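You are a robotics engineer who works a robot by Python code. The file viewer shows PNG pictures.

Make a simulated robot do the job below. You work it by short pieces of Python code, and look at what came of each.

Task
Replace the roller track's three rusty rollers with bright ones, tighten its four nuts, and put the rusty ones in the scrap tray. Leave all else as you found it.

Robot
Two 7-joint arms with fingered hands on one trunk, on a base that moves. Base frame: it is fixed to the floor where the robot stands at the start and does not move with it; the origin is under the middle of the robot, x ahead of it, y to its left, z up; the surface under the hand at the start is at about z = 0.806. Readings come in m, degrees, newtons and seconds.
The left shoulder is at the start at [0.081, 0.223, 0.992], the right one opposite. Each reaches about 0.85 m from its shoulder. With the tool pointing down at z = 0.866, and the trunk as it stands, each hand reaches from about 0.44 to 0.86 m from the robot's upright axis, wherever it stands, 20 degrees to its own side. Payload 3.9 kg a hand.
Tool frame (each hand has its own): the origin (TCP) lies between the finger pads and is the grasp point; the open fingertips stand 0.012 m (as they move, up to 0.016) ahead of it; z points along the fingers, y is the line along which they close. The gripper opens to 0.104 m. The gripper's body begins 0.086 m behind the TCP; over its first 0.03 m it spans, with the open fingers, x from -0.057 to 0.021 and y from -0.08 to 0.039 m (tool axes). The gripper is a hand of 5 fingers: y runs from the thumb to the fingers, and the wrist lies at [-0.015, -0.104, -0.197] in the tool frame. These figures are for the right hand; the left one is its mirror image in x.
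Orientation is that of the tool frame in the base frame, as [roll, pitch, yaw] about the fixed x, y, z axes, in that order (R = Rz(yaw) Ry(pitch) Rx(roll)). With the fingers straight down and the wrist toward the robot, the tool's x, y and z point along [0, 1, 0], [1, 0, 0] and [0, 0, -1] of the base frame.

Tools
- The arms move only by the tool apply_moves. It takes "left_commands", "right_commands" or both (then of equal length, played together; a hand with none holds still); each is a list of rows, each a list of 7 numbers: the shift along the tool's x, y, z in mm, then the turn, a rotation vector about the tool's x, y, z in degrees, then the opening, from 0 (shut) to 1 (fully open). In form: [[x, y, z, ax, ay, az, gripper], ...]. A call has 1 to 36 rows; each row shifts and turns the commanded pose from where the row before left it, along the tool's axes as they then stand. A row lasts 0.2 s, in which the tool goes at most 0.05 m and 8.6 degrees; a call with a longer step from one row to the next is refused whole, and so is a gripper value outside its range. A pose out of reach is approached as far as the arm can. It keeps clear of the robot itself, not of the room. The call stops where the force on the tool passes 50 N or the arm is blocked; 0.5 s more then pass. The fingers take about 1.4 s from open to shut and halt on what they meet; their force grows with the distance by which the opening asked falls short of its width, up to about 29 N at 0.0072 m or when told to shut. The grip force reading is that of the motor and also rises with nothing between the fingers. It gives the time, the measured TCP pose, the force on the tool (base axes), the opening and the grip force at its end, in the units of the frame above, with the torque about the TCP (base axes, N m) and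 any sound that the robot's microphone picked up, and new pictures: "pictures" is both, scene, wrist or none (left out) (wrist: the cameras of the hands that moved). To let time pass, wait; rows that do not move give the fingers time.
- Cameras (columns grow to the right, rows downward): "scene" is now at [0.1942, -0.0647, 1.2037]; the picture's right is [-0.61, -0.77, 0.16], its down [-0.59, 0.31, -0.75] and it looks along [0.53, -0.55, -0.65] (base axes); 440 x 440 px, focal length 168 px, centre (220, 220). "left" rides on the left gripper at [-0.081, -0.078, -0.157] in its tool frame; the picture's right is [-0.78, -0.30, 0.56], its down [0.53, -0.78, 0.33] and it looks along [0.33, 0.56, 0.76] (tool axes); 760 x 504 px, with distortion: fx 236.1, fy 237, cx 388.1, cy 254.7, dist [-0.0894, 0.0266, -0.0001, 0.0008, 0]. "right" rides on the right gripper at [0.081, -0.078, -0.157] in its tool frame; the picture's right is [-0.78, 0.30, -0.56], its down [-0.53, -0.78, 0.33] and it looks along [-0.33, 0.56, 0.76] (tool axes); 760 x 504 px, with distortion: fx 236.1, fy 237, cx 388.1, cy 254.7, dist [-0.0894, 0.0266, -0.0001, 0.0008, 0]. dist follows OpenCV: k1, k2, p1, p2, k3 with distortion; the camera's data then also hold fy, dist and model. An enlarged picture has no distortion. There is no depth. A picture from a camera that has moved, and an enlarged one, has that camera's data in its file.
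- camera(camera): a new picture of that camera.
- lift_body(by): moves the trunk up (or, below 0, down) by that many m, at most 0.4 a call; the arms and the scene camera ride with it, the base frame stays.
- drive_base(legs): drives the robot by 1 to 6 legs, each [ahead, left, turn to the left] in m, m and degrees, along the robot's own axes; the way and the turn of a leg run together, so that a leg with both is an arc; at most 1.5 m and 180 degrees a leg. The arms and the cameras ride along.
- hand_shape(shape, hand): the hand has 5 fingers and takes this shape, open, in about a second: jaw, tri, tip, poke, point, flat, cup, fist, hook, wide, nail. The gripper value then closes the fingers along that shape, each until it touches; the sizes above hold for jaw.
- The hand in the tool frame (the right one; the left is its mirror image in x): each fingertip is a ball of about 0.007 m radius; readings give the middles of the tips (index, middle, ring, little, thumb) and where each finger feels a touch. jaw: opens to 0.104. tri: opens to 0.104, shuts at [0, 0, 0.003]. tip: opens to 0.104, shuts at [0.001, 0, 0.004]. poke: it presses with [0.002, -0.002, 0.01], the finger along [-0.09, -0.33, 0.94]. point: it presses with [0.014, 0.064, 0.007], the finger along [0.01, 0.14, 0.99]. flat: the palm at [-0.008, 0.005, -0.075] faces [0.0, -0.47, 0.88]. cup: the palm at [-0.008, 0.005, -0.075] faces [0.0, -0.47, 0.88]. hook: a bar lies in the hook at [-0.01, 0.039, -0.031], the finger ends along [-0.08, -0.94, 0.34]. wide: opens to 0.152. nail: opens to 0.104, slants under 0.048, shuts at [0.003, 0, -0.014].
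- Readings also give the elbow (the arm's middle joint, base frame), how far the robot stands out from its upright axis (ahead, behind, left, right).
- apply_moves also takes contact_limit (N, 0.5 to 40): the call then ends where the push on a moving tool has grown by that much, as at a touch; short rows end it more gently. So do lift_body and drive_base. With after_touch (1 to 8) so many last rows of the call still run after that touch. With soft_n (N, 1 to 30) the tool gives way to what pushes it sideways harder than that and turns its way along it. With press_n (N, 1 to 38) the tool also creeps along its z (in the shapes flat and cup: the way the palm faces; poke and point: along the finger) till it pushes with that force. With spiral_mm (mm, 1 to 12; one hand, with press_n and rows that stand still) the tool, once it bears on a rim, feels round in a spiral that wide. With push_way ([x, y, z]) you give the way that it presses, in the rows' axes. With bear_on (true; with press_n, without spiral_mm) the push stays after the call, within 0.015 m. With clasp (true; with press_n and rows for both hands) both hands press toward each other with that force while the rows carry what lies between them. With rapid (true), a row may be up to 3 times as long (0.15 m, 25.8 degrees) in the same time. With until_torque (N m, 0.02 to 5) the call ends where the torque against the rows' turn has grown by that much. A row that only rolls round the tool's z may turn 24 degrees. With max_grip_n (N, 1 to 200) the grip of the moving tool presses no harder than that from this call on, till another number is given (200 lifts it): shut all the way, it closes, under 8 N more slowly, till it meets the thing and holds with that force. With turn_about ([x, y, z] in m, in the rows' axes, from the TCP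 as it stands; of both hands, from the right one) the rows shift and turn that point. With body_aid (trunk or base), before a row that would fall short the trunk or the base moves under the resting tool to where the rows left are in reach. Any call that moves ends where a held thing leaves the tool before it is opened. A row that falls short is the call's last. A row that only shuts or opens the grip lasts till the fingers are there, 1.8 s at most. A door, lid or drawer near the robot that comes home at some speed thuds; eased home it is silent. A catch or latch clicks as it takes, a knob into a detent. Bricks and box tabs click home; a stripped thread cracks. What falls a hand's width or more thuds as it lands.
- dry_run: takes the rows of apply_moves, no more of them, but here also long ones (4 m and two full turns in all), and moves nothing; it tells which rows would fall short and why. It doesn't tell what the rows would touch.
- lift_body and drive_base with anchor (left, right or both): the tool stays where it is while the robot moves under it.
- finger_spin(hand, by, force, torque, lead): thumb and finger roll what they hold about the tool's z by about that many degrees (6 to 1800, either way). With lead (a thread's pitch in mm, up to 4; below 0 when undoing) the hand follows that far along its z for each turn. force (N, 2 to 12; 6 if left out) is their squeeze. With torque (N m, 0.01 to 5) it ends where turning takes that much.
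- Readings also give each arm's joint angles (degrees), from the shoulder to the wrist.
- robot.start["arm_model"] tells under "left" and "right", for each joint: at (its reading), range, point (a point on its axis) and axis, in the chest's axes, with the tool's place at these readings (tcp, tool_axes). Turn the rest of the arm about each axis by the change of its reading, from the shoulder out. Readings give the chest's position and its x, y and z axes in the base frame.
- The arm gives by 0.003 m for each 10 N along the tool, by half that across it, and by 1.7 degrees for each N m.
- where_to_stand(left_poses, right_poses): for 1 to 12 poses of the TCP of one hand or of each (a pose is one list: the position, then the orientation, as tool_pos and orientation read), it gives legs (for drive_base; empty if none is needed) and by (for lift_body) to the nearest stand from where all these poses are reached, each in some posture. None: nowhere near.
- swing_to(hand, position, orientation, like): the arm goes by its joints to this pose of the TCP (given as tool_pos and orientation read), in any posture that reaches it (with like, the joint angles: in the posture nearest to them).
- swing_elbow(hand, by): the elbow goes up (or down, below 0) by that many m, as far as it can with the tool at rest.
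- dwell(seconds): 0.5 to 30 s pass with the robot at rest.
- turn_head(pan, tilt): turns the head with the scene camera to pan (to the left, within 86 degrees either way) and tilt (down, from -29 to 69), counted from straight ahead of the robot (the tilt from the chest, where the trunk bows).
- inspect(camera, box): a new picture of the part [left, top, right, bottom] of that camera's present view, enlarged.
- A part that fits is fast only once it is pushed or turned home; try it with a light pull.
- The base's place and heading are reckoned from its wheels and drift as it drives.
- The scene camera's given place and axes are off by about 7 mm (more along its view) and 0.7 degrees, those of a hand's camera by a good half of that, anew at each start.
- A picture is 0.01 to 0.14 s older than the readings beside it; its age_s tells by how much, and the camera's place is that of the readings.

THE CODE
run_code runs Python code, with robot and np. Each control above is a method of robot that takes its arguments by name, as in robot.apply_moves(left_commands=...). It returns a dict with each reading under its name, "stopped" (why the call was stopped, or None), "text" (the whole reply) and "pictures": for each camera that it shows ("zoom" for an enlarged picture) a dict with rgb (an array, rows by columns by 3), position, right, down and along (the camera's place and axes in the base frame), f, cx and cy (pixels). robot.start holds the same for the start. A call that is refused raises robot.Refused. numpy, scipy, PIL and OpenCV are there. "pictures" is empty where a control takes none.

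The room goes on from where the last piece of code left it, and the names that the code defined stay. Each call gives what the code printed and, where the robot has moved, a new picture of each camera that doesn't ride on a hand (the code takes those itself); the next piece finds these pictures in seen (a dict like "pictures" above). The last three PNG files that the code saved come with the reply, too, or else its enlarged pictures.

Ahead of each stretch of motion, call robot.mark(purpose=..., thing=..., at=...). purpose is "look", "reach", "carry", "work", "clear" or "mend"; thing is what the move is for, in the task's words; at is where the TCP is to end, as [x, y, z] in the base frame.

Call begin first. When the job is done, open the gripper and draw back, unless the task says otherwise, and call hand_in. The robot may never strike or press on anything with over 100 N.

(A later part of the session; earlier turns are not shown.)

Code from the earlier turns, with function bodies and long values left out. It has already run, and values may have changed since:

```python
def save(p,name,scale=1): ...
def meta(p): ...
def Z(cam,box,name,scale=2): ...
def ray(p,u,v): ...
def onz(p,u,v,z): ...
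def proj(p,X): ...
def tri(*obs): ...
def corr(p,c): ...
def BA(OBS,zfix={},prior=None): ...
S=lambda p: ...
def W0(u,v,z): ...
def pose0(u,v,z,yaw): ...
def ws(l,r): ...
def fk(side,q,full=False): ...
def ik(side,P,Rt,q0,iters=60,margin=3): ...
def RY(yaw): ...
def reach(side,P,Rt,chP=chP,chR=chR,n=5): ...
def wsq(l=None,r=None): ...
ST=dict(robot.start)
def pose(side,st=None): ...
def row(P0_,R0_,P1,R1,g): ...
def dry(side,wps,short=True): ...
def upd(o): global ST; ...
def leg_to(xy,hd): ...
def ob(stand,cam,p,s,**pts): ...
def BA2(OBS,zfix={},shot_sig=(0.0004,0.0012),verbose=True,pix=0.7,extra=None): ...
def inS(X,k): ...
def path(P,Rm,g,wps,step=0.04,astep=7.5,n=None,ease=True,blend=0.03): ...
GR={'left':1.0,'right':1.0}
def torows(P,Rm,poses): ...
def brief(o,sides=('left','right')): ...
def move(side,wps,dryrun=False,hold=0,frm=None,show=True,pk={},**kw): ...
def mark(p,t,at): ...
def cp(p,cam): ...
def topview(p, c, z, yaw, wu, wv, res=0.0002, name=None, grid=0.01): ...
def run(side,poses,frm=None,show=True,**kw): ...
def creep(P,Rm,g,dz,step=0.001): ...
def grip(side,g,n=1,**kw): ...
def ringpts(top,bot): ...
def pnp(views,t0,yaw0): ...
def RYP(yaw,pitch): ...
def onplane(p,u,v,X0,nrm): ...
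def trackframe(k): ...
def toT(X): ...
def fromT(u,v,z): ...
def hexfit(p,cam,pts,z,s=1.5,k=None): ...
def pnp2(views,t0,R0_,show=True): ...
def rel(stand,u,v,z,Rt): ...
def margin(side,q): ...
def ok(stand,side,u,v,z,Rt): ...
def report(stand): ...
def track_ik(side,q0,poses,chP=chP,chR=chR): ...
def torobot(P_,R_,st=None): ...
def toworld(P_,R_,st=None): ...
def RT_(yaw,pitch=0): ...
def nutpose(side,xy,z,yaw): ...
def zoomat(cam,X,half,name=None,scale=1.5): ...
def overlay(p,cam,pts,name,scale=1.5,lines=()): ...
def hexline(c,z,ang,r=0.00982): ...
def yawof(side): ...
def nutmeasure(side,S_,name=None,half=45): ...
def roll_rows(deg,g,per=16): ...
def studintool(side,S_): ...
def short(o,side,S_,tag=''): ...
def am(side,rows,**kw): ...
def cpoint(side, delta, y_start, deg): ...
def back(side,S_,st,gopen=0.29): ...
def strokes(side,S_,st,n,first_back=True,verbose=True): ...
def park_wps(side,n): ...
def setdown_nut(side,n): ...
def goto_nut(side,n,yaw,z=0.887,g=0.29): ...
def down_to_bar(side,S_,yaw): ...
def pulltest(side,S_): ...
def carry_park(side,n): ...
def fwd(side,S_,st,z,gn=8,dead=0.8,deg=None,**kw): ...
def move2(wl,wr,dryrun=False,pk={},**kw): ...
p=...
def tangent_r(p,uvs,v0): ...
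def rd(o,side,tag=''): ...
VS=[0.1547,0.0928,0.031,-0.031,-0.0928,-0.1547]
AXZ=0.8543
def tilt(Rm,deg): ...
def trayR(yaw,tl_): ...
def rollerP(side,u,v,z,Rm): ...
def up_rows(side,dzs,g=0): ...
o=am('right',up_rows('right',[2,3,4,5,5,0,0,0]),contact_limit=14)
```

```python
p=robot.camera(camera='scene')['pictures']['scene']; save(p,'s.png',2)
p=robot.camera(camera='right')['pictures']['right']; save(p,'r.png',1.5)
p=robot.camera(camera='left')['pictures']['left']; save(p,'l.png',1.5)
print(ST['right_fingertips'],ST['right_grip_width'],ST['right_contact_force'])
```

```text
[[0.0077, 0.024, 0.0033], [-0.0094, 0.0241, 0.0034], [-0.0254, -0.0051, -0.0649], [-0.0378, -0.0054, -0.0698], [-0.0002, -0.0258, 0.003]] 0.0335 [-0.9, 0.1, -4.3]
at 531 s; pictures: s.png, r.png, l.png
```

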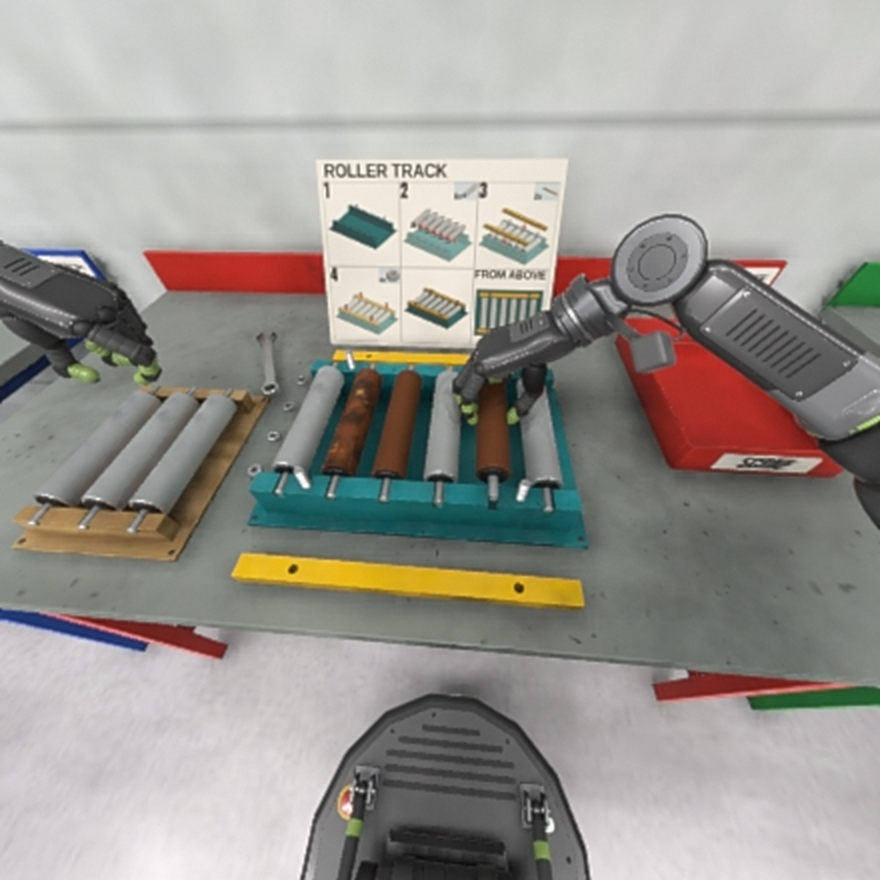

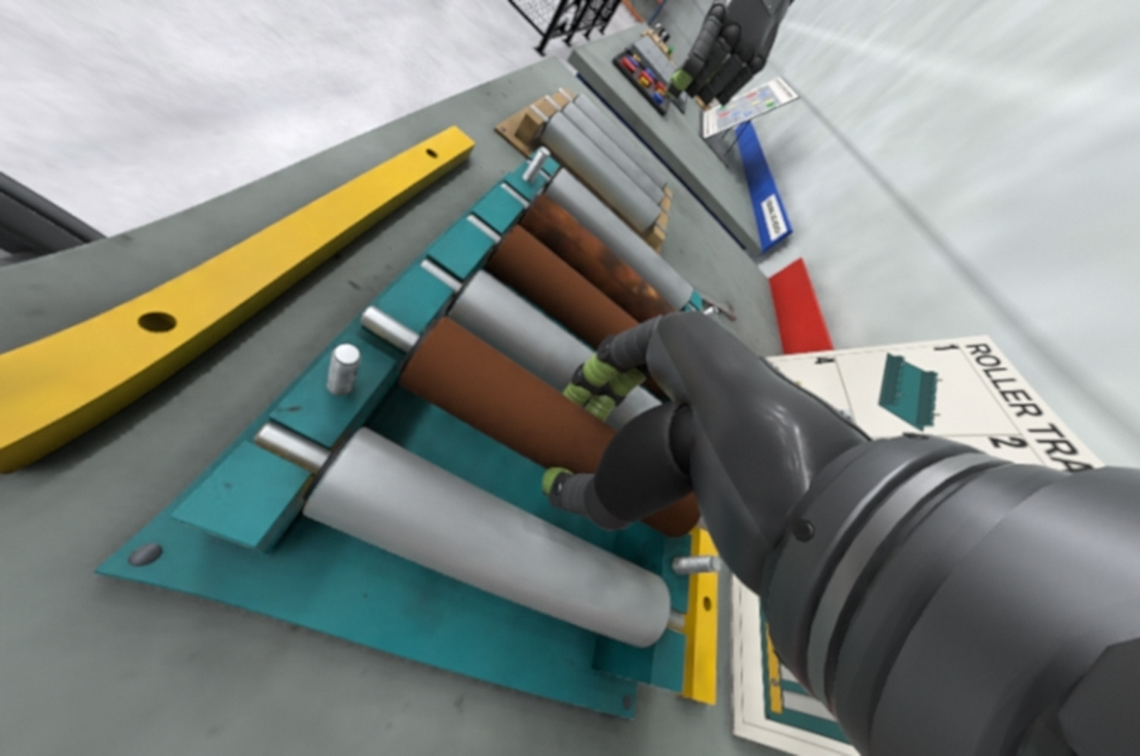

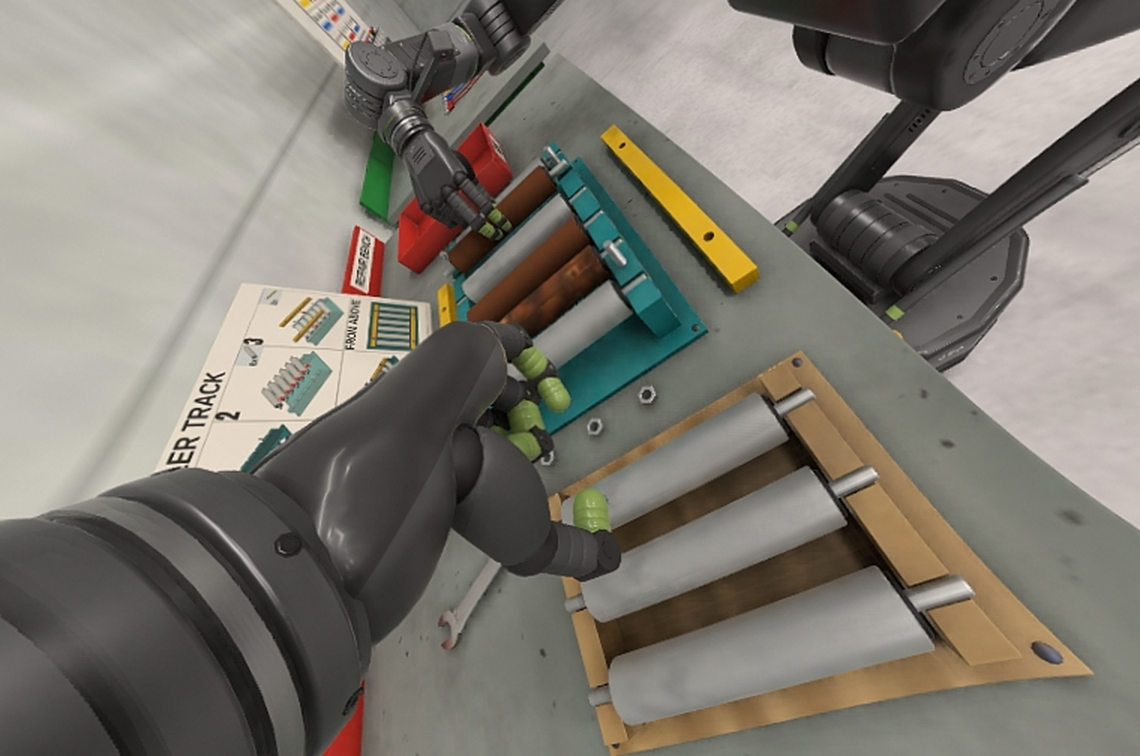

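```python
Rg=trayR(180,6)
Rt=trayR(170,-18); v=-0.51
wps=[(fromT(0.0025,-0.093,0.935),Rg,0),(fromT(0.06,-0.25,0.93),trayR(175,-4),0),(fromT(0.125,-0.41,0.90),trayR(171,-12),0),(fromT(0.125,v,0.865),Rt,0)]
move('right',wps,dryrun=True,pk=dict(step=0.035))
mark('carry','rusty roller',fromT(0.125,v,0.826))
o=move('right',wps,pk=dict(step=0.035),hold=2); rd(o,'right')
p=robot.camera(camera='right')['pictures']['right']; save(p,'r.png',1.5)
```

```text
17 rows: every row is in reach
right fingertips at the last pose, as now bent (base frame): [[0.535, -1.068, 0.855], [0.551, -1.073, 0.856], [0.564, -1.083, 0.93], [0.576, -1.086, 0.935], [0.528, -1.114, 0.872]]
t 534.9 stopped None {}
  right [0.5351, -1.0909, 0.8666] [-161.8, 0.1, 162.3] F [0.1, 0.9, -3.9] T [0.01, -0.01, 0.0] w 0.0337 gf 18.2 {'right_mean force': [-0.31, -0.56, -4.17], 'right_touch': [[0.0074, 0.02, 0.0032], [-0.0095, 0.0196, 0.0033], None, None, [-0.0012, -0.0198, 0.0029]]}
    q [115.3, 25.4, -73.9, 1.3, 88.5, -103.6, -100.6]
    err mm [-1.3069  0.1537  1.6   ] deg [-0.2209 -0.0344  0.0367] new keys {'left_mean force': [0.11, -0.04, -0.1], 'right_mean force': [-0.31, -0.56, -4.17], 'right_touch': [[0.0074, 0.02, 0.0032], [-0.0095, 0.0196, 0.0033], None, None, [-0.0012, -0.0198, 0.0029]], "right joints allow a turn about the tool's z of": [0.0, 0.0]}
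 t 534.9 T [ 0.1237 -0.51    0.8666] rpy [-161.8, 0.1, 162.3] F [-0.31, -0.56, -4.17] Tq [0.01, -0.01, 0.0] w 0.0337 gf 18.2 
    tips [[9.2, 24.0, 3.6], [-8.9, 23.9, 4.3], [-1.5, -25.2, 2.7]] touch [[0.0074, 0.02, 0.0032], [-0.0095, 0.0196, 0.0033], None, None, [-0.0012, -0.0198, 0.0029]]  {}
at 535 s; pictures: scene, r.png
```

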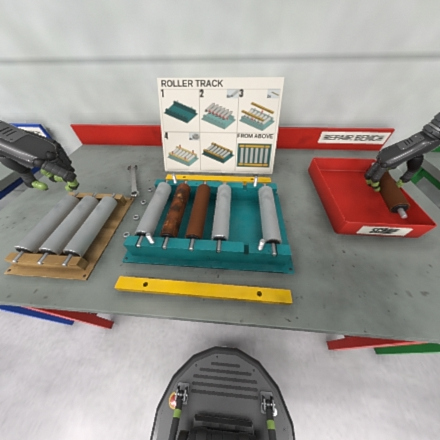

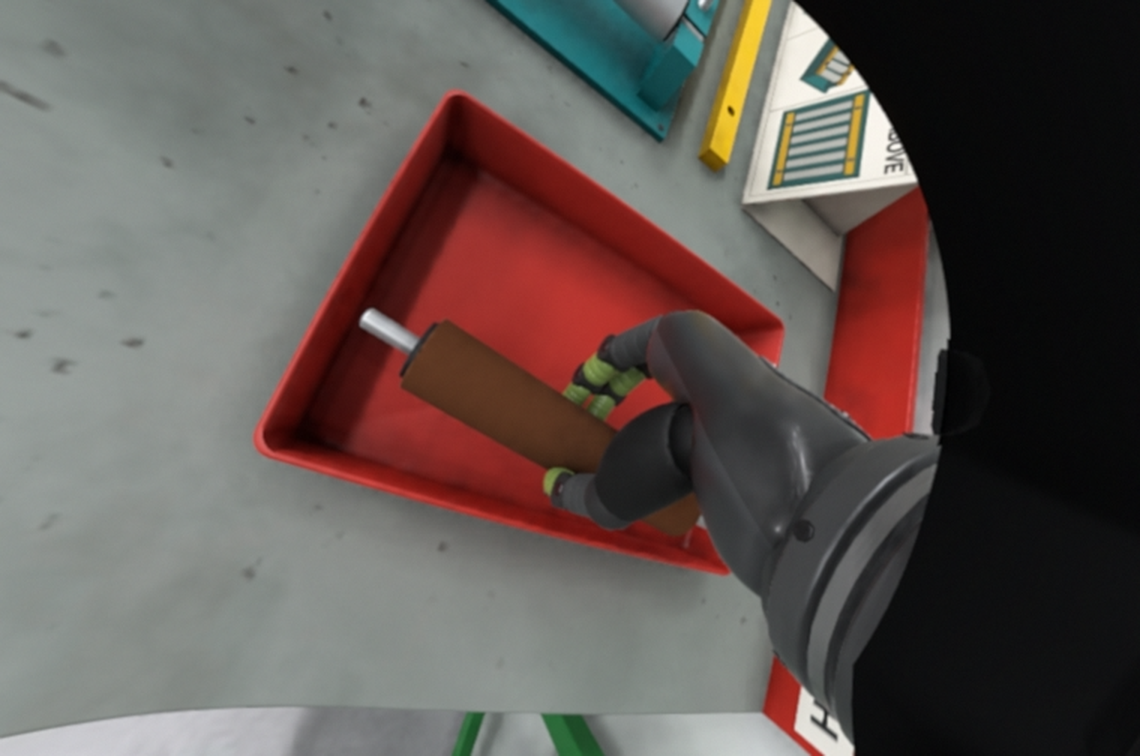

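```python
P0=fromT(0.125,-0.51,0.833)
poses=path(*pose('right'),0,[(P0,Rt,0)],step=0.012)+creep(P0,Rt,0,-0.013,step=0.0015)
o=run('right',poses,contact_limit=3.5); rd(o,'right')
p=robot.camera(camera='right')['pictures']['right']; save(p,'r.png',1.5)
```

```text
t 538.2 stopped stopped in row 12 (right hand): the force on the tool changed by as much as was asked; the commanded pose now lies on the row's line, as far along as the tool got {}
  right [0.5386, -1.0919, 0.8273] [-161.9, -0.2, 162.4] F [-0.5, 0.8, -2.7] T [0.03, 0.0, -0.01] w 0.0338 gf 17.6 {'right_touch': [[0.0082, 0.0196, 0.0034], [-0.0089, 0.0204, 0.003], None, None, [-0.0003, -0.0205, 0.0025]]}
    q [109.2, 30.2, -72.5, 11.4, 90.3, -100.1, -96.5]
    err mm [ 2.1931 -0.8463  7.3   ] deg [-0.0346  0.2209  0.137 ] {'right_touch': [[0.0082, 0.0196, 0.0034], [-0.0089, 0.0204, 0.003], None, None, [-0.0003, -0.0205, 0.0025]], "right joints allow a turn about the tool's z of": [0.0, 0.0], 'stopped in row 12 (right hand)': "the force on the tool changed by as much as was asked; the commanded pose now lies on the row's line, as far along as the tool got"}
    tips [[0.0092, 0.024, 0.0036], [-0.0089, 0.0239, 0.0043], [-0.0254, -0.0051, -0.0649], [-0.0372, -0.0053, -0.0712], [-0.0002, -0.0249, 0.0036]]
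 t 538.2 T [ 0.1273 -0.5105  0.8273] rpy [-161.9, -0.2, 162.4] F [-0.5, 0.8, -2.7] Tq [0.03, 0.0, -0.01] w 0.0338 gf 17.6 
    tips [[9.2, 24.0, 3.6], [-8.9, 23.9, 4.3], [-0.2, -24.9, 3.6]] touch [[0.0082, 0.0196, 0.0034], [-0.0089, 0.0204, 0.003], None, None, [-0.0003, -0.0205, 0.0025]] stopped in row 12 (right hand): the force on the tool changed by as much as was asked; the {}
at 538 s; pictures: scene, r.png
```

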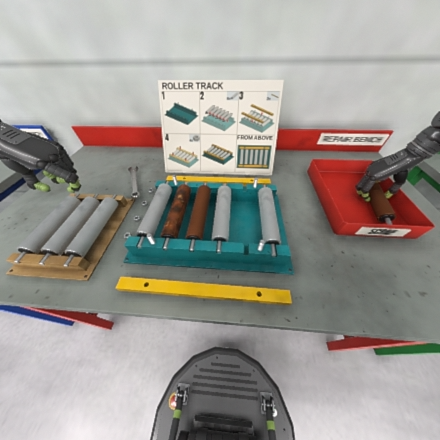

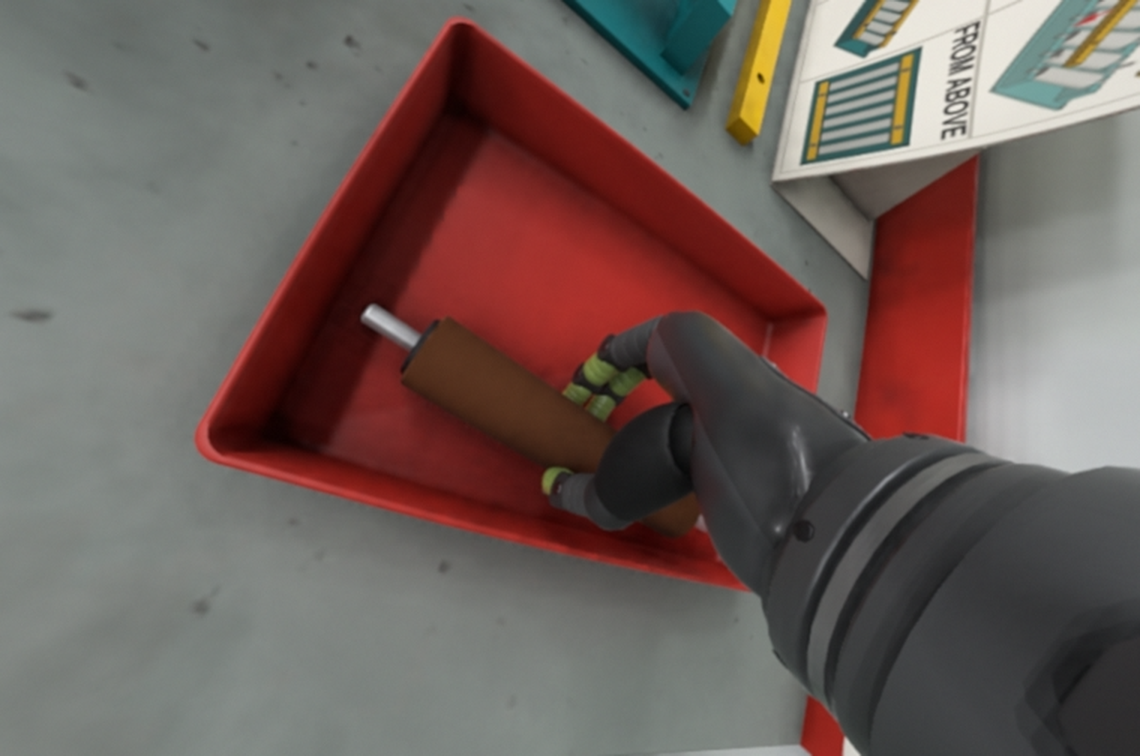

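```python
P,Rm=pose('right')
mark('clear','rusty roller',P+[0,0,0.06])
o=am('right',[[0,0,0.8,0,0,0,0.45]]); rd(o,'right')
Pg=rollerP('right',0,VS[2],AXZ+0.004,Rg)
wps=[(P+[0,0,0.065],Rt,0.45),(fromT(0.10,-0.38,0.915),trayR(172,-10),0.42),(fromT(0.04,-0.2,0.925),trayR(177,0),0.40),(Pg+[0,0,0.06],Rg,0.397),(Pg+[0,0,0.032],Rg,0.397)]
move('right',wps,dryrun=True)
print(dry('right',[(w[0],w[1]) for w in wps]+[(Pg,Rg),(rollerP('right',0,VS[1],AXZ+0.004,Rg),Rg)]))
```

```text
t 539.9 T [ 0.1266 -0.5124  0.8263] rpy [-161.9, -0.1, 162.4] F [0.3, -0.5, -0.4] Tq [0.0, -0.01, 0.0] w 0.0465 gf 0.1 
    tips [[8.8, 30.4, 4.1], [-9.0, 30.8, 4.0], [0.3, -31.4, 3.3]] touch None  {}
18 rows: right hand would fall short: row 2 (row 2: the arm is stretched; short by 0.019 m and 0.0 degrees; another posture of the arm reaches the last pose; with body_aid the robot looks for a place from which the rows are in reach)
right fingertips at the last pose, as now bent (base frame): [[0.48, -0.504, 0.893], [0.498, -0.506, 0.893], [0.508, -0.551, 0.95], [0.52, -0.555, 0.955], [0.481, -0.566, 0.887]]
right hand would fall short: row 1 (row 1: the arm is stretched; short by 0.044 m and 0.0 degrees; another posture of the arm reaches the last pose; with body_aid the robot looks for a place from which the rows are in reach)
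right fingertips at the last pose, as now bent (base frame): [[0.489, -0.443, 0.861], [0.507, -0.444, 0.861], [0.517, -0.489, 0.918], [0.528, -0.493, 0.924], [0.489, -0.504, 0.855]]
at 540 s; pictures: scene
```

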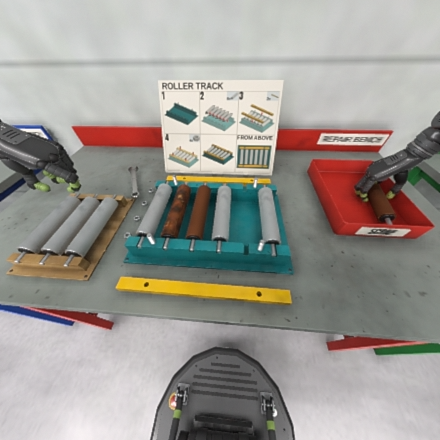

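```python
P,Rm=pose('right')
for d1 in [P-Rm[:,2]*0.038, P-Rm[:,2]*0.038+fromT(-0.005,0.004,0)-fromT(0,0,0)]:
    wps=[(d1,Rt,0.45),(fromT(0.11,-0.41,0.895),trayR(171,-12),0.43),(fromT(0.04,-0.2,0.925),trayR(177,0),0.40),(Pg+[0,0,0.06],Rg,0.397),(Pg+[0,0,0.032],Rg,0.397)]
    print(toT(d1)); move('right',wps,dryrun=True,pk=dict(blend=0.012))
```

```text
[ 0.1287 -0.5008  0.8624]
18 rows: every row is in reach
right fingertips at the last pose, as now bent (base frame): [[0.48, -0.504, 0.893], [0.498, -0.506, 0.893], [0.508, -0.551, 0.949], [0.52, -0.555, 0.955], [0.481, -0.566, 0.887]]
[ 0.1237 -0.4968  0.8624]
18 rows: every row is in reach
right fingertips at the last pose, as now bent (base frame): [[0.48, -0.504, 0.893], [0.498, -0.506, 0.893], [0.508, -0.551, 0.95], [0.52, -0.555, 0.955], [0.481, -0.566, 0.887]]
at 540 s; pictures: scene
```

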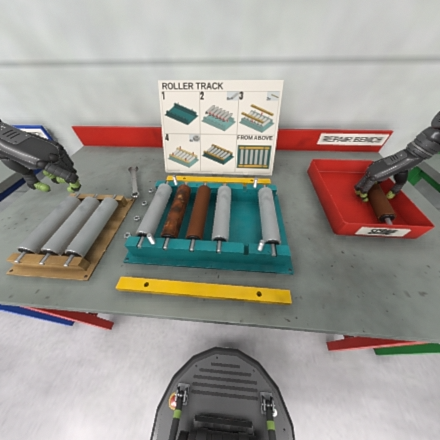

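```python
d1=P-Rm[:,2]*0.038
wps=[(d1,Rt,0.45),(fromT(0.11,-0.41,0.895),trayR(171,-12),0.43),(fromT(0.04,-0.2,0.925),trayR(177,0),0.40),(Pg+[0,0,0.06],Rg,0.397),(Pg+[0,0,0.032],Rg,0.397)]
mark('reach','rusty roller',Pg)
o=move('right',wps,pk=dict(blend=0.012),hold=1); rd(o,'right'); print('target',toT(Pg))
p=robot.camera(camera='right')['pictures']['right']; save(p,'r.png',1.5)
```

```text
t 544.1 stopped None {}
  right [0.4849, -0.5359, 0.8921] [174.0, -0.1, 171.9] F [-0.7, -1.0, 0.5] T [0.04, -0.01, 0.03] w 0.0414 gf 0.1 {}
    q [99.9, 13.8, -66.1, 83.7, 98.0, -71.8, -21.6]
    err mm [-0.5178  1.9443 -0.0424] deg [ 0.0138  0.099  -0.3631] new keys {"right joints allow a turn about the tool's z of": [170.0, -70.0]}
 t 544.1 T [-0.0008  0.0332  0.8921] rpy [174.0, -0.1, 171.9] F [-0.7, -1.0, 0.5] Tq [0.04, -0.01, 0.03] w 0.0414 gf 0.1 
    tips [[7.6, 27.8, 3.3], [-8.9, 28.2, 3.5], [-0.6, -29.1, 3.6]] touch None  {}
target [0.     0.0313 0.8601]
at 544 s; pictures: scene, r.png
```

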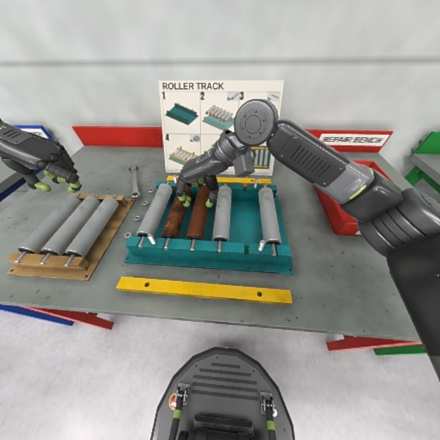

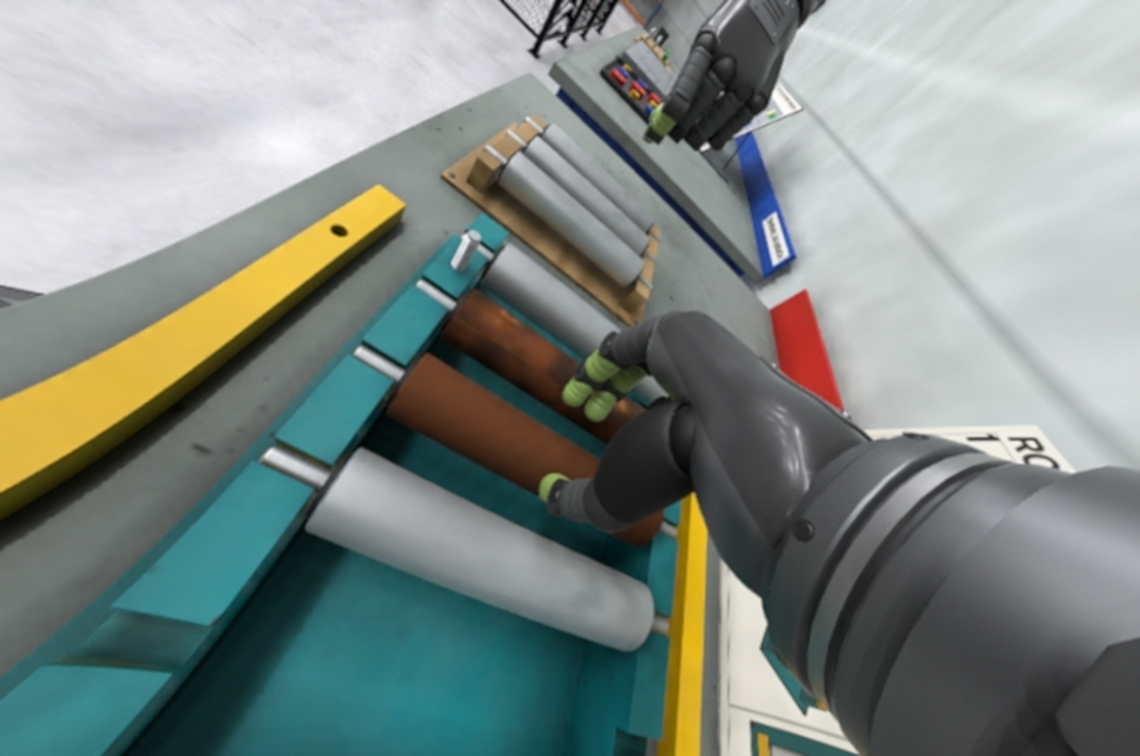

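```python
poses=path(*pose('right'),GR['right'],[(Pg+[0,0,0.016],Rg,0.397),(Pg,Rg,0.397)],step=0.005,ease=False,blend=0.004)
o=run('right',poses,contact_limit=5); rd(o,'right')
p=robot.camera(camera='right')['pictures']['right']; save(p,'r.png',1.5)
```

```text
t 546.1 stopped None {}
  right [0.4851, -0.5373, 0.8607] [174.1, -0.1, 172.3] F [-0.8, -0.7, 0.3] T [0.06, 0.0, -0.01] w 0.0418 gf 0.0 {'right_touch': [None, [-0.0087, 0.046, -0.002], None, None, [0.0004, -0.0222, 0.0041]]}
    q [96.5, 14.5, -67.1, 84.6, 96.2, -70.0, -23.4]
    err mm [-0.3178  0.5443  0.5576] deg [-0.0857  0.1125  0.0369] {'right_touch': [None, [-0.0087, 0.046, -0.002], None, None, [0.0004, -0.0222, 0.0041]], "right joints allow a turn about the tool's z of": [180.0, -80.0]}
    tips [[0.0076, 0.0278, 0.0033], [-0.0089, 0.0282, 0.0035], [-0.0256, -0.0066, -0.0554], [-0.0362, -0.0088, -0.0627], [-0.0006, -0.0291, 0.0036]]
 t 546.1 T [-0.0004  0.0318  0.8607] rpy [174.1, -0.1, 172.3] F [-0.8, -0.7, 0.3] Tq [0.06, 0.0, -0.01] w 0.0418 gf 0.0 
    tips [[7.6, 27.8, 3.3], [-8.9, 28.2, 3.5], [-0.6, -29.1, 3.6]] touch [None, [-0.0087, 0.046, -0.002], None, None, [0.0004, -0.0222, 0.0041]]  {}
at 546 s; pictures: scene, r.png
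```

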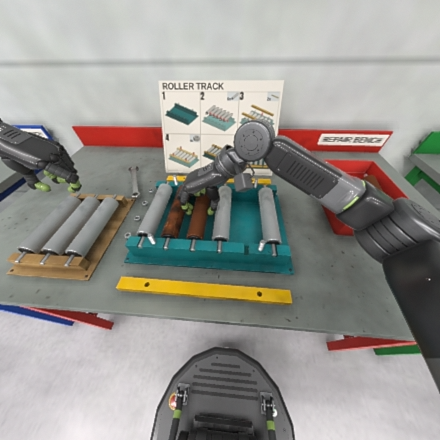

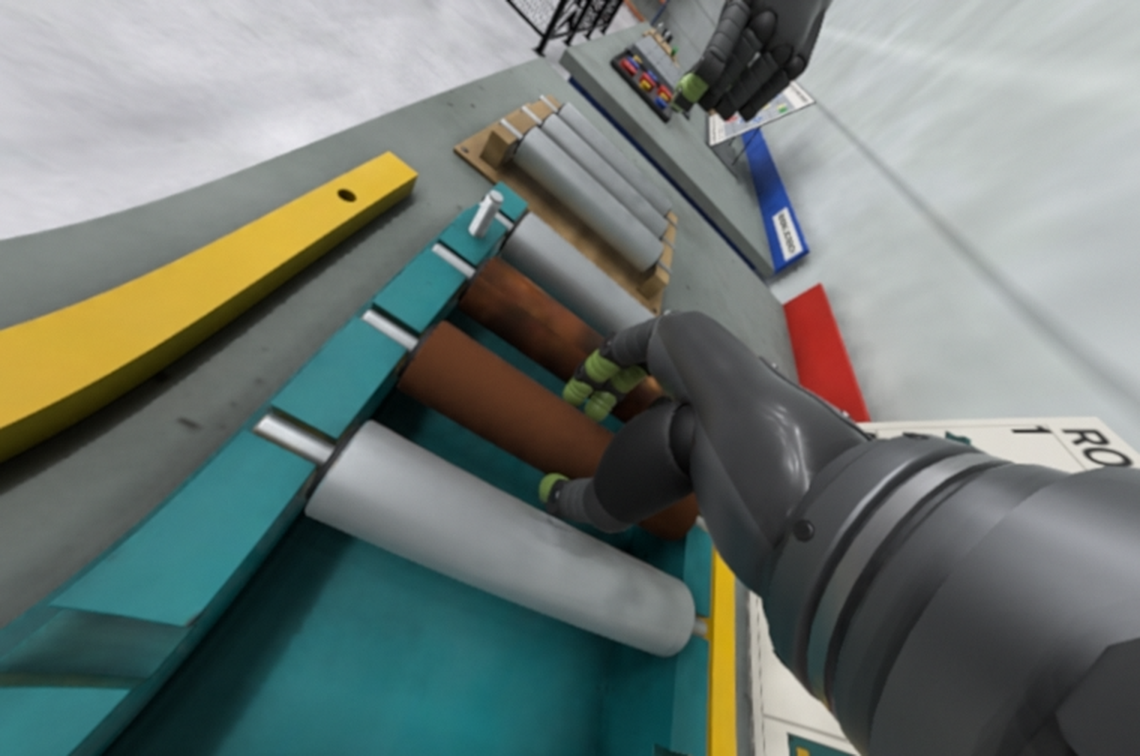

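```python
o=am('right',up_rows('right',[-1.8],g=0),max_grip_n=18); rd(o,'right')
if not o['stopped']:
    mark('carry','rusty roller',fromT(0.125,-0.453,0.828))
    o=am('right',up_rows('right',[3,6,9],g=0),contact_limit=15); rd(o,'right')
p=robot.camera(camera='right')['pictures']['right']; save(p,'r.png',1.5)
```

```text
t 546.8 T [0.0011 0.0329 0.8601] rpy [174.1, -0.1, 172.4] F [0.5, 0.5, 0.9] Tq [0.0, -0.04, 0.0] w 0.0353 gf 10.2 
    tips [[9.4, 22.8, 3.8], [-9.2, 22.9, 3.1], [-0.6, -29.1, 3.6]] touch [[0.009, 0.0166, 0.0041], [-0.0091, 0.0163, 0.0039], None, None, [0.0, -0.0222, 0.0033]]  {}
 t 548.1 T [-0.0003  0.0309  0.8779] rpy [173.8, 0.3, 172.4] F [0.1, -0.1, -3.8] Tq [0.01, 0.04, -0.02] w 0.0311 gf 18.0 
    tips [[9.4, 22.8, 3.8], [-8.3, 22.8, 3.4], [0.6, -26.3, 2.6]] touch [[0.0093, 0.0182, 0.0044], [-0.0074, 0.018, 0.0026], None, None, [0.0001, -0.0211, 0.0036]]  {}
at 548 s; pictures: scene, r.png
```

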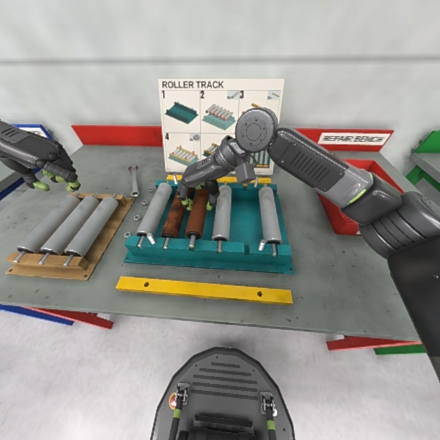

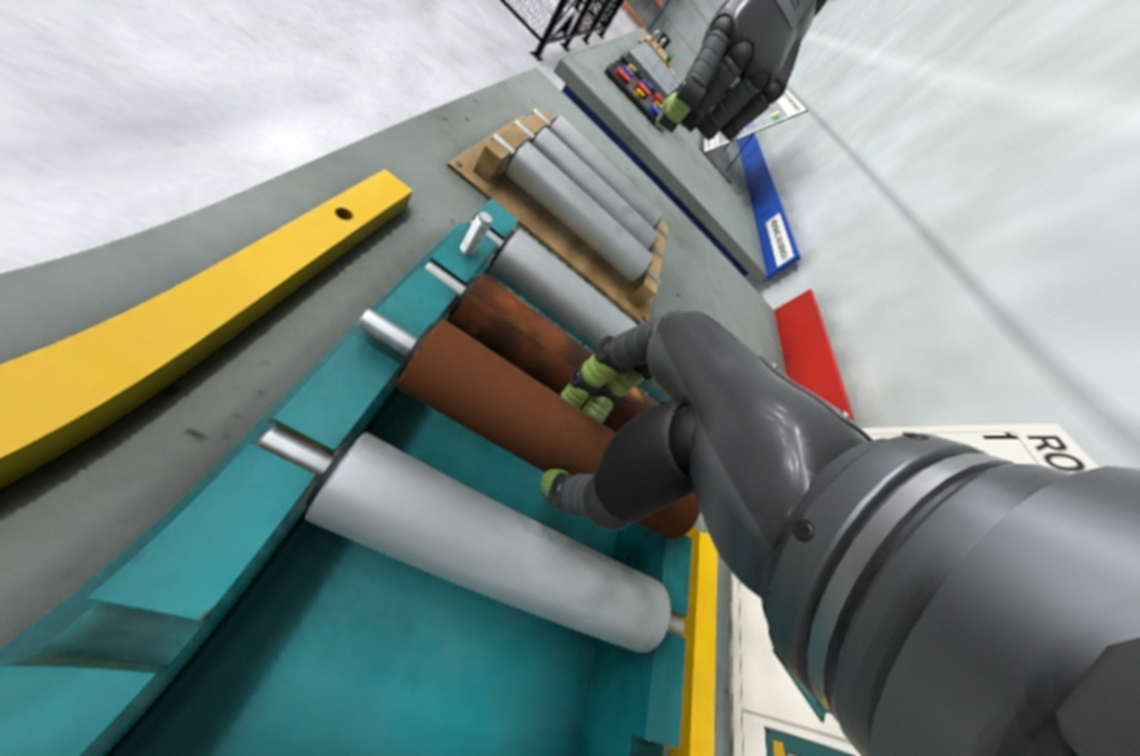

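```python
Rt=trayR(170,-15); v=-0.452
P,Rm=pose('right')
wps=[(P+[0,0,0.055],Rg,0),(fromT(0.05,-0.22,0.932),trayR(176,-2),0),(fromT(0.125,-0.40,0.90),trayR(171,-12),0),(fromT(0.125,v,0.872),Rt,0)]
move('right',wps,dryrun=True,pk=dict(step=0.035,blend=0.02))
o=move('right',wps,pk=dict(step=0.035,blend=0.02),hold=1); rd(o,'right')
p=robot.camera(camera='right')['pictures']['right']; save(p,'r.png',1.5)
```

```text
18 rows: every row is in reach
right fingertips at the last pose, as now bent (base frame): [[0.544, -1.01, 0.862], [0.56, -1.015, 0.862], [0.573, -1.03, 0.935], [0.584, -1.032, 0.941], [0.538, -1.057, 0.876]]
t 553.1 stopped None {}
  right [0.5451, -1.0332, 0.8736] [-164.8, -0.2, 162.2] F [0.0, 0.3, -3.5] T [0.01, -0.01, -0.01] w 0.0314 gf 17.7 {'right_touch': [[0.0087, 0.0185, 0.0033], [-0.0084, 0.0177, 0.0044], None, None, [0.0012, -0.0214, 0.0034]]}
    q [109.1, 35.9, -67.1, 33.9, 92.8, -103.3, -78.4]
    err mm [0.8849 0.3817 1.6   ] deg [-0.1294  0.2515 -0.0628] new keys {'right_touch': [[0.0087, 0.0185, 0.0033], [-0.0084, 0.0177, 0.0044], None, None, [0.0012, -0.0214, 0.0034]], "right joints allow a turn about the tool's z of": [210.0, 0.0]}
 t 553.1 T [ 0.1258 -0.4515  0.8736] rpy [-164.8, -0.2, 162.2] F [0.0, 0.3, -3.5] Tq [0.01, -0.01, -0.01] w 0.0314 gf 17.7 
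    tips [[9.4, 22.8, 3.8], [-8.3, 22.8, 3.4], [1.9, -26.1, 2.7]] touch [[0.0087, 0.0185, 0.0033], [-0.0084, 0.0177, 0.0044], None, None, [0.0012, -0.0214, 0.0034]]  {}
at 553 s; pictures: scene, r.png
```

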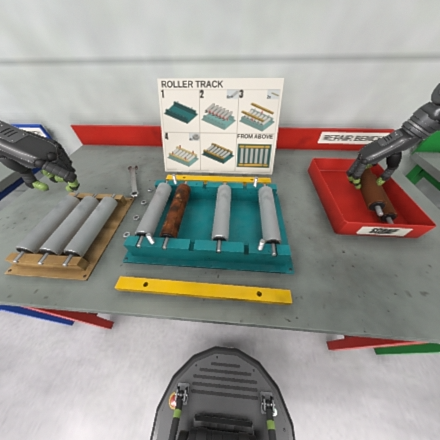

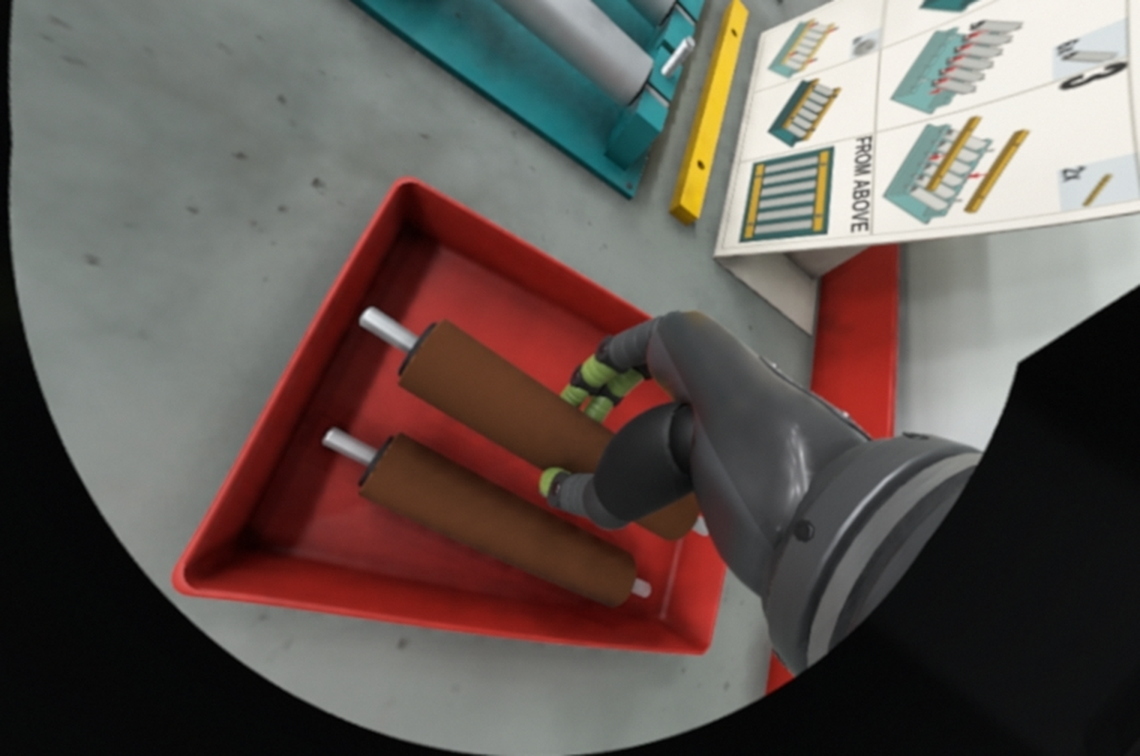

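```python
c=cp(p,'right')
a=onz(c,327/1.5,437/1.5,0.8255); b=onz(c,648/1.5,588/1.5,0.8255); print(toT(a),toT(b),np.linalg.norm(a-b))
v=-0.450
P0=fromT(0.125,v,0.834)
poses=path(*pose('right'),0,[(P0,Rt,0)],step=0.012)+creep(P0,Rt,0,-0.013,step=0.0015)
if abs((toT(a)[1]+toT(b)[1])/2+0.512)<0.01:
    o=run('right',poses,contact_limit=3.5); rd(o,'right')
    p=robot.camera(camera='right')['pictures']['right']; save(p,'r.png',1.5)
```

```text
[ 0.0058 -0.4927  0.8255] [ 0.2429 -0.532   0.8255] 0.24032288197756696
t 556.6 stopped stopped in row 12 (right hand): the force on the tool changed by as much as was asked; the commanded pose now lies on the row's line, as far along as the tool got {}
  right [0.5452, -1.0313, 0.8289] [-164.8, 0.1, 162.3] F [-1.1, 0.2, -2.3] T [-0.02, 0.01, 0.0] w 0.0308 gf 18.1 {'right_touch': [[0.0087, 0.0184, 0.0042], [-0.01, 0.0178, 0.0036], None, None, [0.0004, -0.0206, 0.0039]]}
    q [103.5, 38.3, -67.6, 38.7, 94.1, -98.2, -77.8]
    err mm [0.7156 0.2999 7.9   ] deg [-0.2209 -0.0344  0.0367] {'right_touch': [[0.0087, 0.0184, 0.0042], [-0.01, 0.0178, 0.0036], None, None, [0.0004, -0.0206, 0.0039]], "right joints allow a turn about the tool's z of": [210.0, -10.0], 'stopped in row 12 (right hand)': "the force on the tool changed by as much as was asked; the commanded pose now lies on the row's line, as far along as the tool got"}
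    tips [[0.0076, 0.0215, 0.0043], [-0.01, 0.0219, 0.0041], [-0.0251, -0.0051, -0.0663], [-0.0365, -0.0064, -0.0705], [-0.0001, -0.0256, 0.0036]]
 t 556.6 T [ 0.1257 -0.4496  0.8289] rpy [-164.8, 0.1, 162.3] F [-1.1, 0.2, -2.3] Tq [-0.02, 0.01, 0.0] w 0.0308 gf 18.1 
    tips [[7.6, 21.5, 4.3], [-10.0, 21.9, 4.1], [-0.1, -25.6, 3.6]] touch [[0.0087, 0.0184, 0.0042], [-0.01, 0.0178, 0.0036], None, None, [0.0004, -0.0206, 0.0039]] stopped in row 12 (right hand): the force on the tool changed by as much as was asked; the {}
at 557 s; pictures: scene, r.png
```

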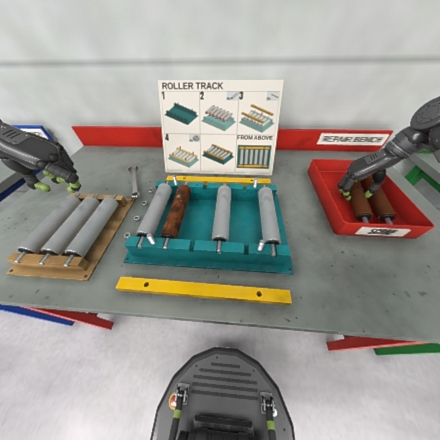

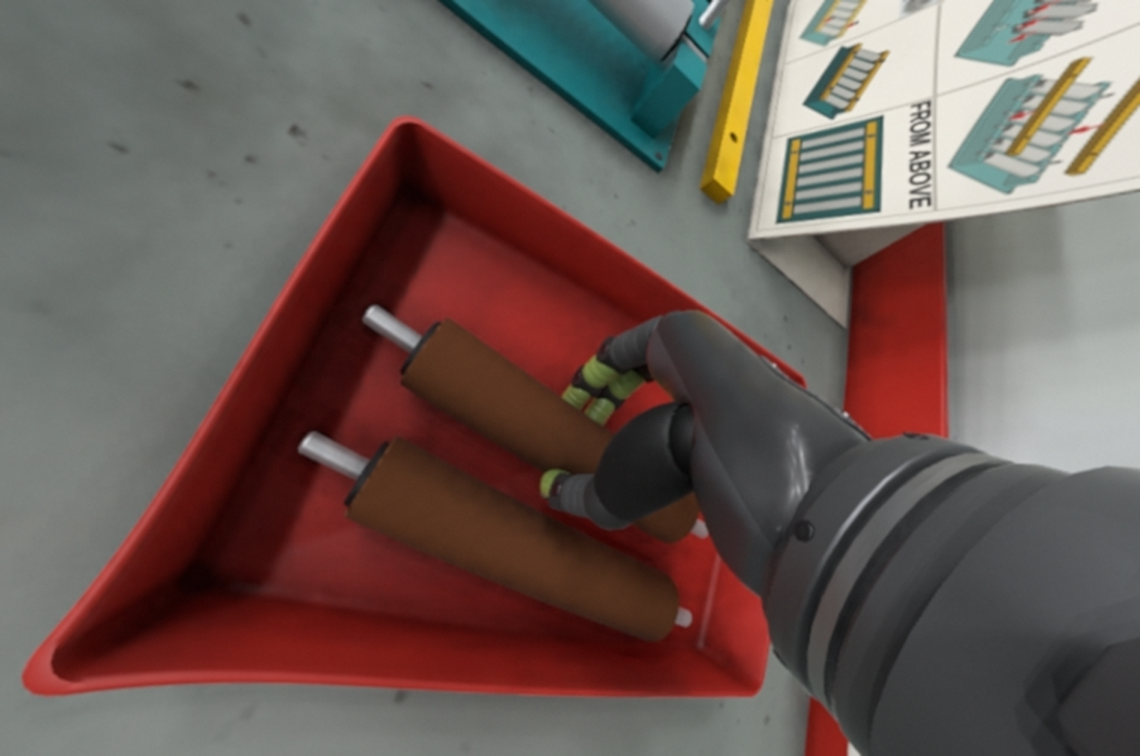

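```python
P,Rm=pose('right')
mark('clear','rusty roller',P+[0,0,0.04])
o=am('right',[[0,0,1.2,0,0,0,0.43]]); rd(o,'right')
P,Rm=pose('right')
Pg=rollerP('right',0,VS[1]-0.0008,AXZ+0.003,Rg)
wps=[(P-Rm[:,2]*0.04,Rt,0.43),(fromT(0.10,-0.37,0.90),trayR(172,-10),0.42),(fromT(0.04,-0.17,0.93),trayR(177,0),0.41),(Pg+[0,0,0.06],Rg,0.405),(Pg+[0,0,0.032],Rg,0.405)]
move('right',wps,dryrun=True,pk=dict(blend=0.012))
mark('reach','rusty roller',Pg)
o=move('right',wps,pk=dict(blend=0.012),hold=1); rd(o,'right'); print('target',toT(Pg))
if not o['stopped']:
    poses=path(*pose('right'),GR['right'],[(Pg+[0,0,0.016],Rg,0.405),(Pg,Rg,0.405)],step=0.005,ease=False,blend=0.004)
    o=run('right',poses,contact_limit=5); rd(o,'right')
p=robot.camera(camera='right')['pictures']['right']; save(p,'r.png',1.5)
```

```text
t 557.5 T [ 0.1256 -0.4489  0.8276] rpy [-164.8, 0.2, 162.4] F [0.1, 0.4, 0.7] Tq [0.01, -0.02, -0.02] w 0.0413 gf 0.0 
    tips [[7.8, 28.4, 4.0], [-9.1, 28.6, 4.3], [-0.4, -30.2, 3.0]] touch None  {}
18 rows: every row is in reach
right fingertips at the last pose, as now bent (base frame): [[0.489, -0.45, 0.893], [0.507, -0.452, 0.893], [0.516, -0.494, 0.958], [0.528, -0.497, 0.962], [0.489, -0.509, 0.887]]
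t 562.4 stopped None {}
  right [0.4942, -0.478, 0.8928] [173.9, -0.1, 172.3] F [0.2, -0.4, 0.1] T [0.05, -0.04, 0.01] w 0.0421 gf 0.1 {}
    q [100.9, 4.4, -66.6, 75.5, 95.2, -70.8, -21.2]
    err mm [ 0.5701 -0.6004  1.6576] deg [0.1125 0.0857 0.0368] new keys {"right joints allow a turn about the tool's z of": [140.0, -60.0]}
 t 562.4 T [0.0006 0.0918 0.8928] rpy [173.9, -0.1, 172.3] F [0.2, -0.4, 0.1] Tq [0.05, -0.04, 0.01] w 0.0421 gf 0.1 
    tips [[7.9, 28.6, 3.7], [-8.9, 27.8, 4.1], [0.2, -30.2, 3.2]] touch None  {}
target [-0.      0.0923  0.8591]
t 564.2 stopped None {}
  right [0.4928, -0.4789, 0.8605] [173.9, -0.1, 172.3] F [-1.3, 0.5, -0.1] T [-0.01, 0.02, 0.0] w 0.0421 gf 0.0 {}
    q [97.4, 5.2, -67.9, 77.2, 93.0, -68.6, -21.9]
    err mm [-0.8299 -1.5004  1.3576] deg [0.1125 0.0857 0.0368] {"right joints allow a turn about the tool's z of": [140.0, -60.0]}
    tips [[0.0079, 0.0286, 0.0037], [-0.0085, 0.0292, 0.0043], [-0.0242, -0.0067, -0.056], [-0.037, -0.008, -0.0615], [0.0002, -0.0302, 0.0032]]
 t 564.2 T [-0.0006  0.0907  0.8605] rpy [173.9, -0.1, 172.3] F [-1.3, 0.5, -0.1] Tq [-0.01, 0.02, 0.0] w 0.0421 gf 0.0 
    tips [[7.9, 28.6, 3.7], [-8.5, 29.2, 4.3], [0.2, -30.2, 3.2]] touch None  {}
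at 564 s; pictures: scene, r.png
```

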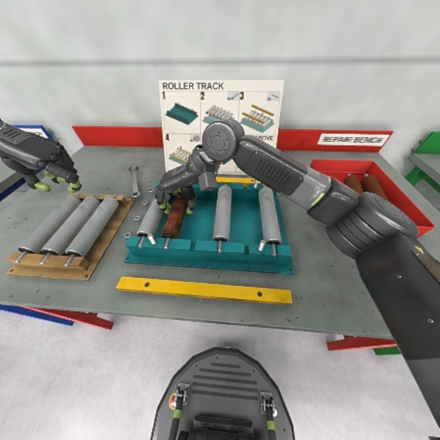

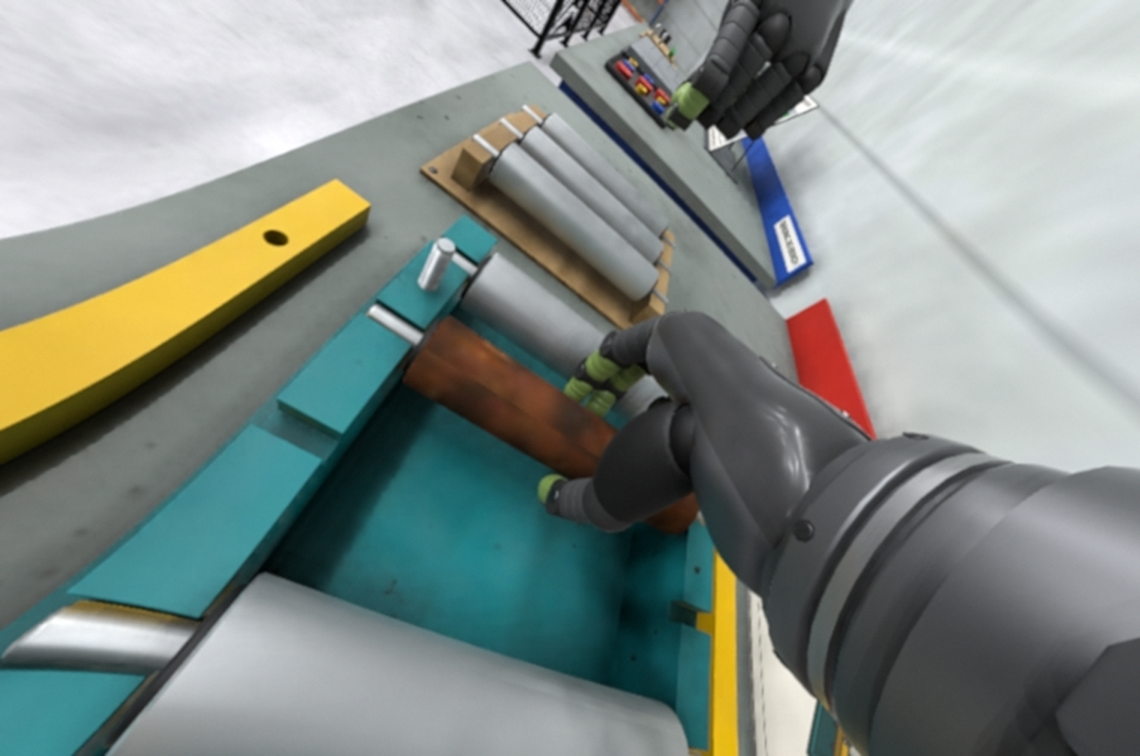

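```python
P,Rm=pose('right')
d=Rm.T@((fromT(0,0.001,0)-fromT(0,0,0))+[0,0,-0.002])*1000
o=am('right',[list(d)+[0,0,0,0.36],[0,0,0,0,0,0,0]],max_grip_n=18); rd(o,'right')
if not o['stopped']:
    mark('carry','rusty roller',fromT(0.125,-0.402,0.828))
    o=am('right',up_rows('right',[3,6,9],g=0),contact_limit=15); rd(o,'right')
Rt=trayR(174,-10); v=-0.402
P,Rm=pose('right')
wps=[(P+[0,0,0.055],Rg,0),(fromT(0.04,-0.18,0.932),trayR(178,0),0),(fromT(0.11,-0.37,0.91),trayR(175,-8),0),(fromT(0.12,v,0.88),Rt,0)]
move('right',wps+[(fromT(0.12,v,0.825),Rt,0)],dryrun=True,pk=dict(step=0.035,blend=0.02))
p=robot.camera(camera='right')['pictures']['right']; save(p,'r.png',1.5)
```

```text
t 565.3 T [-0.0011  0.0917  0.858 ] rpy [173.9, -0.1, 172.3] F [0.3, 0.6, 0.4] Tq [0.0, -0.04, -0.01] w 0.035 gf 17.7 
    tips [[8.8, 25.3, 3.2], [-8.4, 24.6, 4.2], [0.5, -24.3, 2.0]] touch [[0.0088, 0.0209, 0.0036], [-0.0084, 0.0206, 0.0033], None, None, [-0.0002, -0.0189, 0.0031]]  {}
 t 566.5 T [0.0017 0.0921 0.8759] rpy [173.9, -0.1, 172.3] F [0.2, -0.4, -4.1] Tq [-0.01, 0.01, 0.01] w 0.0347 gf 18.1 
    tips [[8.8, 25.3, 3.2], [-8.4, 24.6, 4.2], [1.8, -23.2, 2.5]] touch [[0.0087, 0.0215, 0.0031], [-0.0073, 0.0216, 0.0032], None, None, [0.0005, -0.0191, 0.0037]]  {}
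20 rows: every row is in reach
right fingertips at the last pose, as now bent (base frame): [[0.541, -0.957, 0.816], [0.557, -0.961, 0.816], [0.57, -0.982, 0.89], [0.581, -0.985, 0.896], [0.537, -1.006, 0.826]]
at 567 s; pictures: scene, r.png
```

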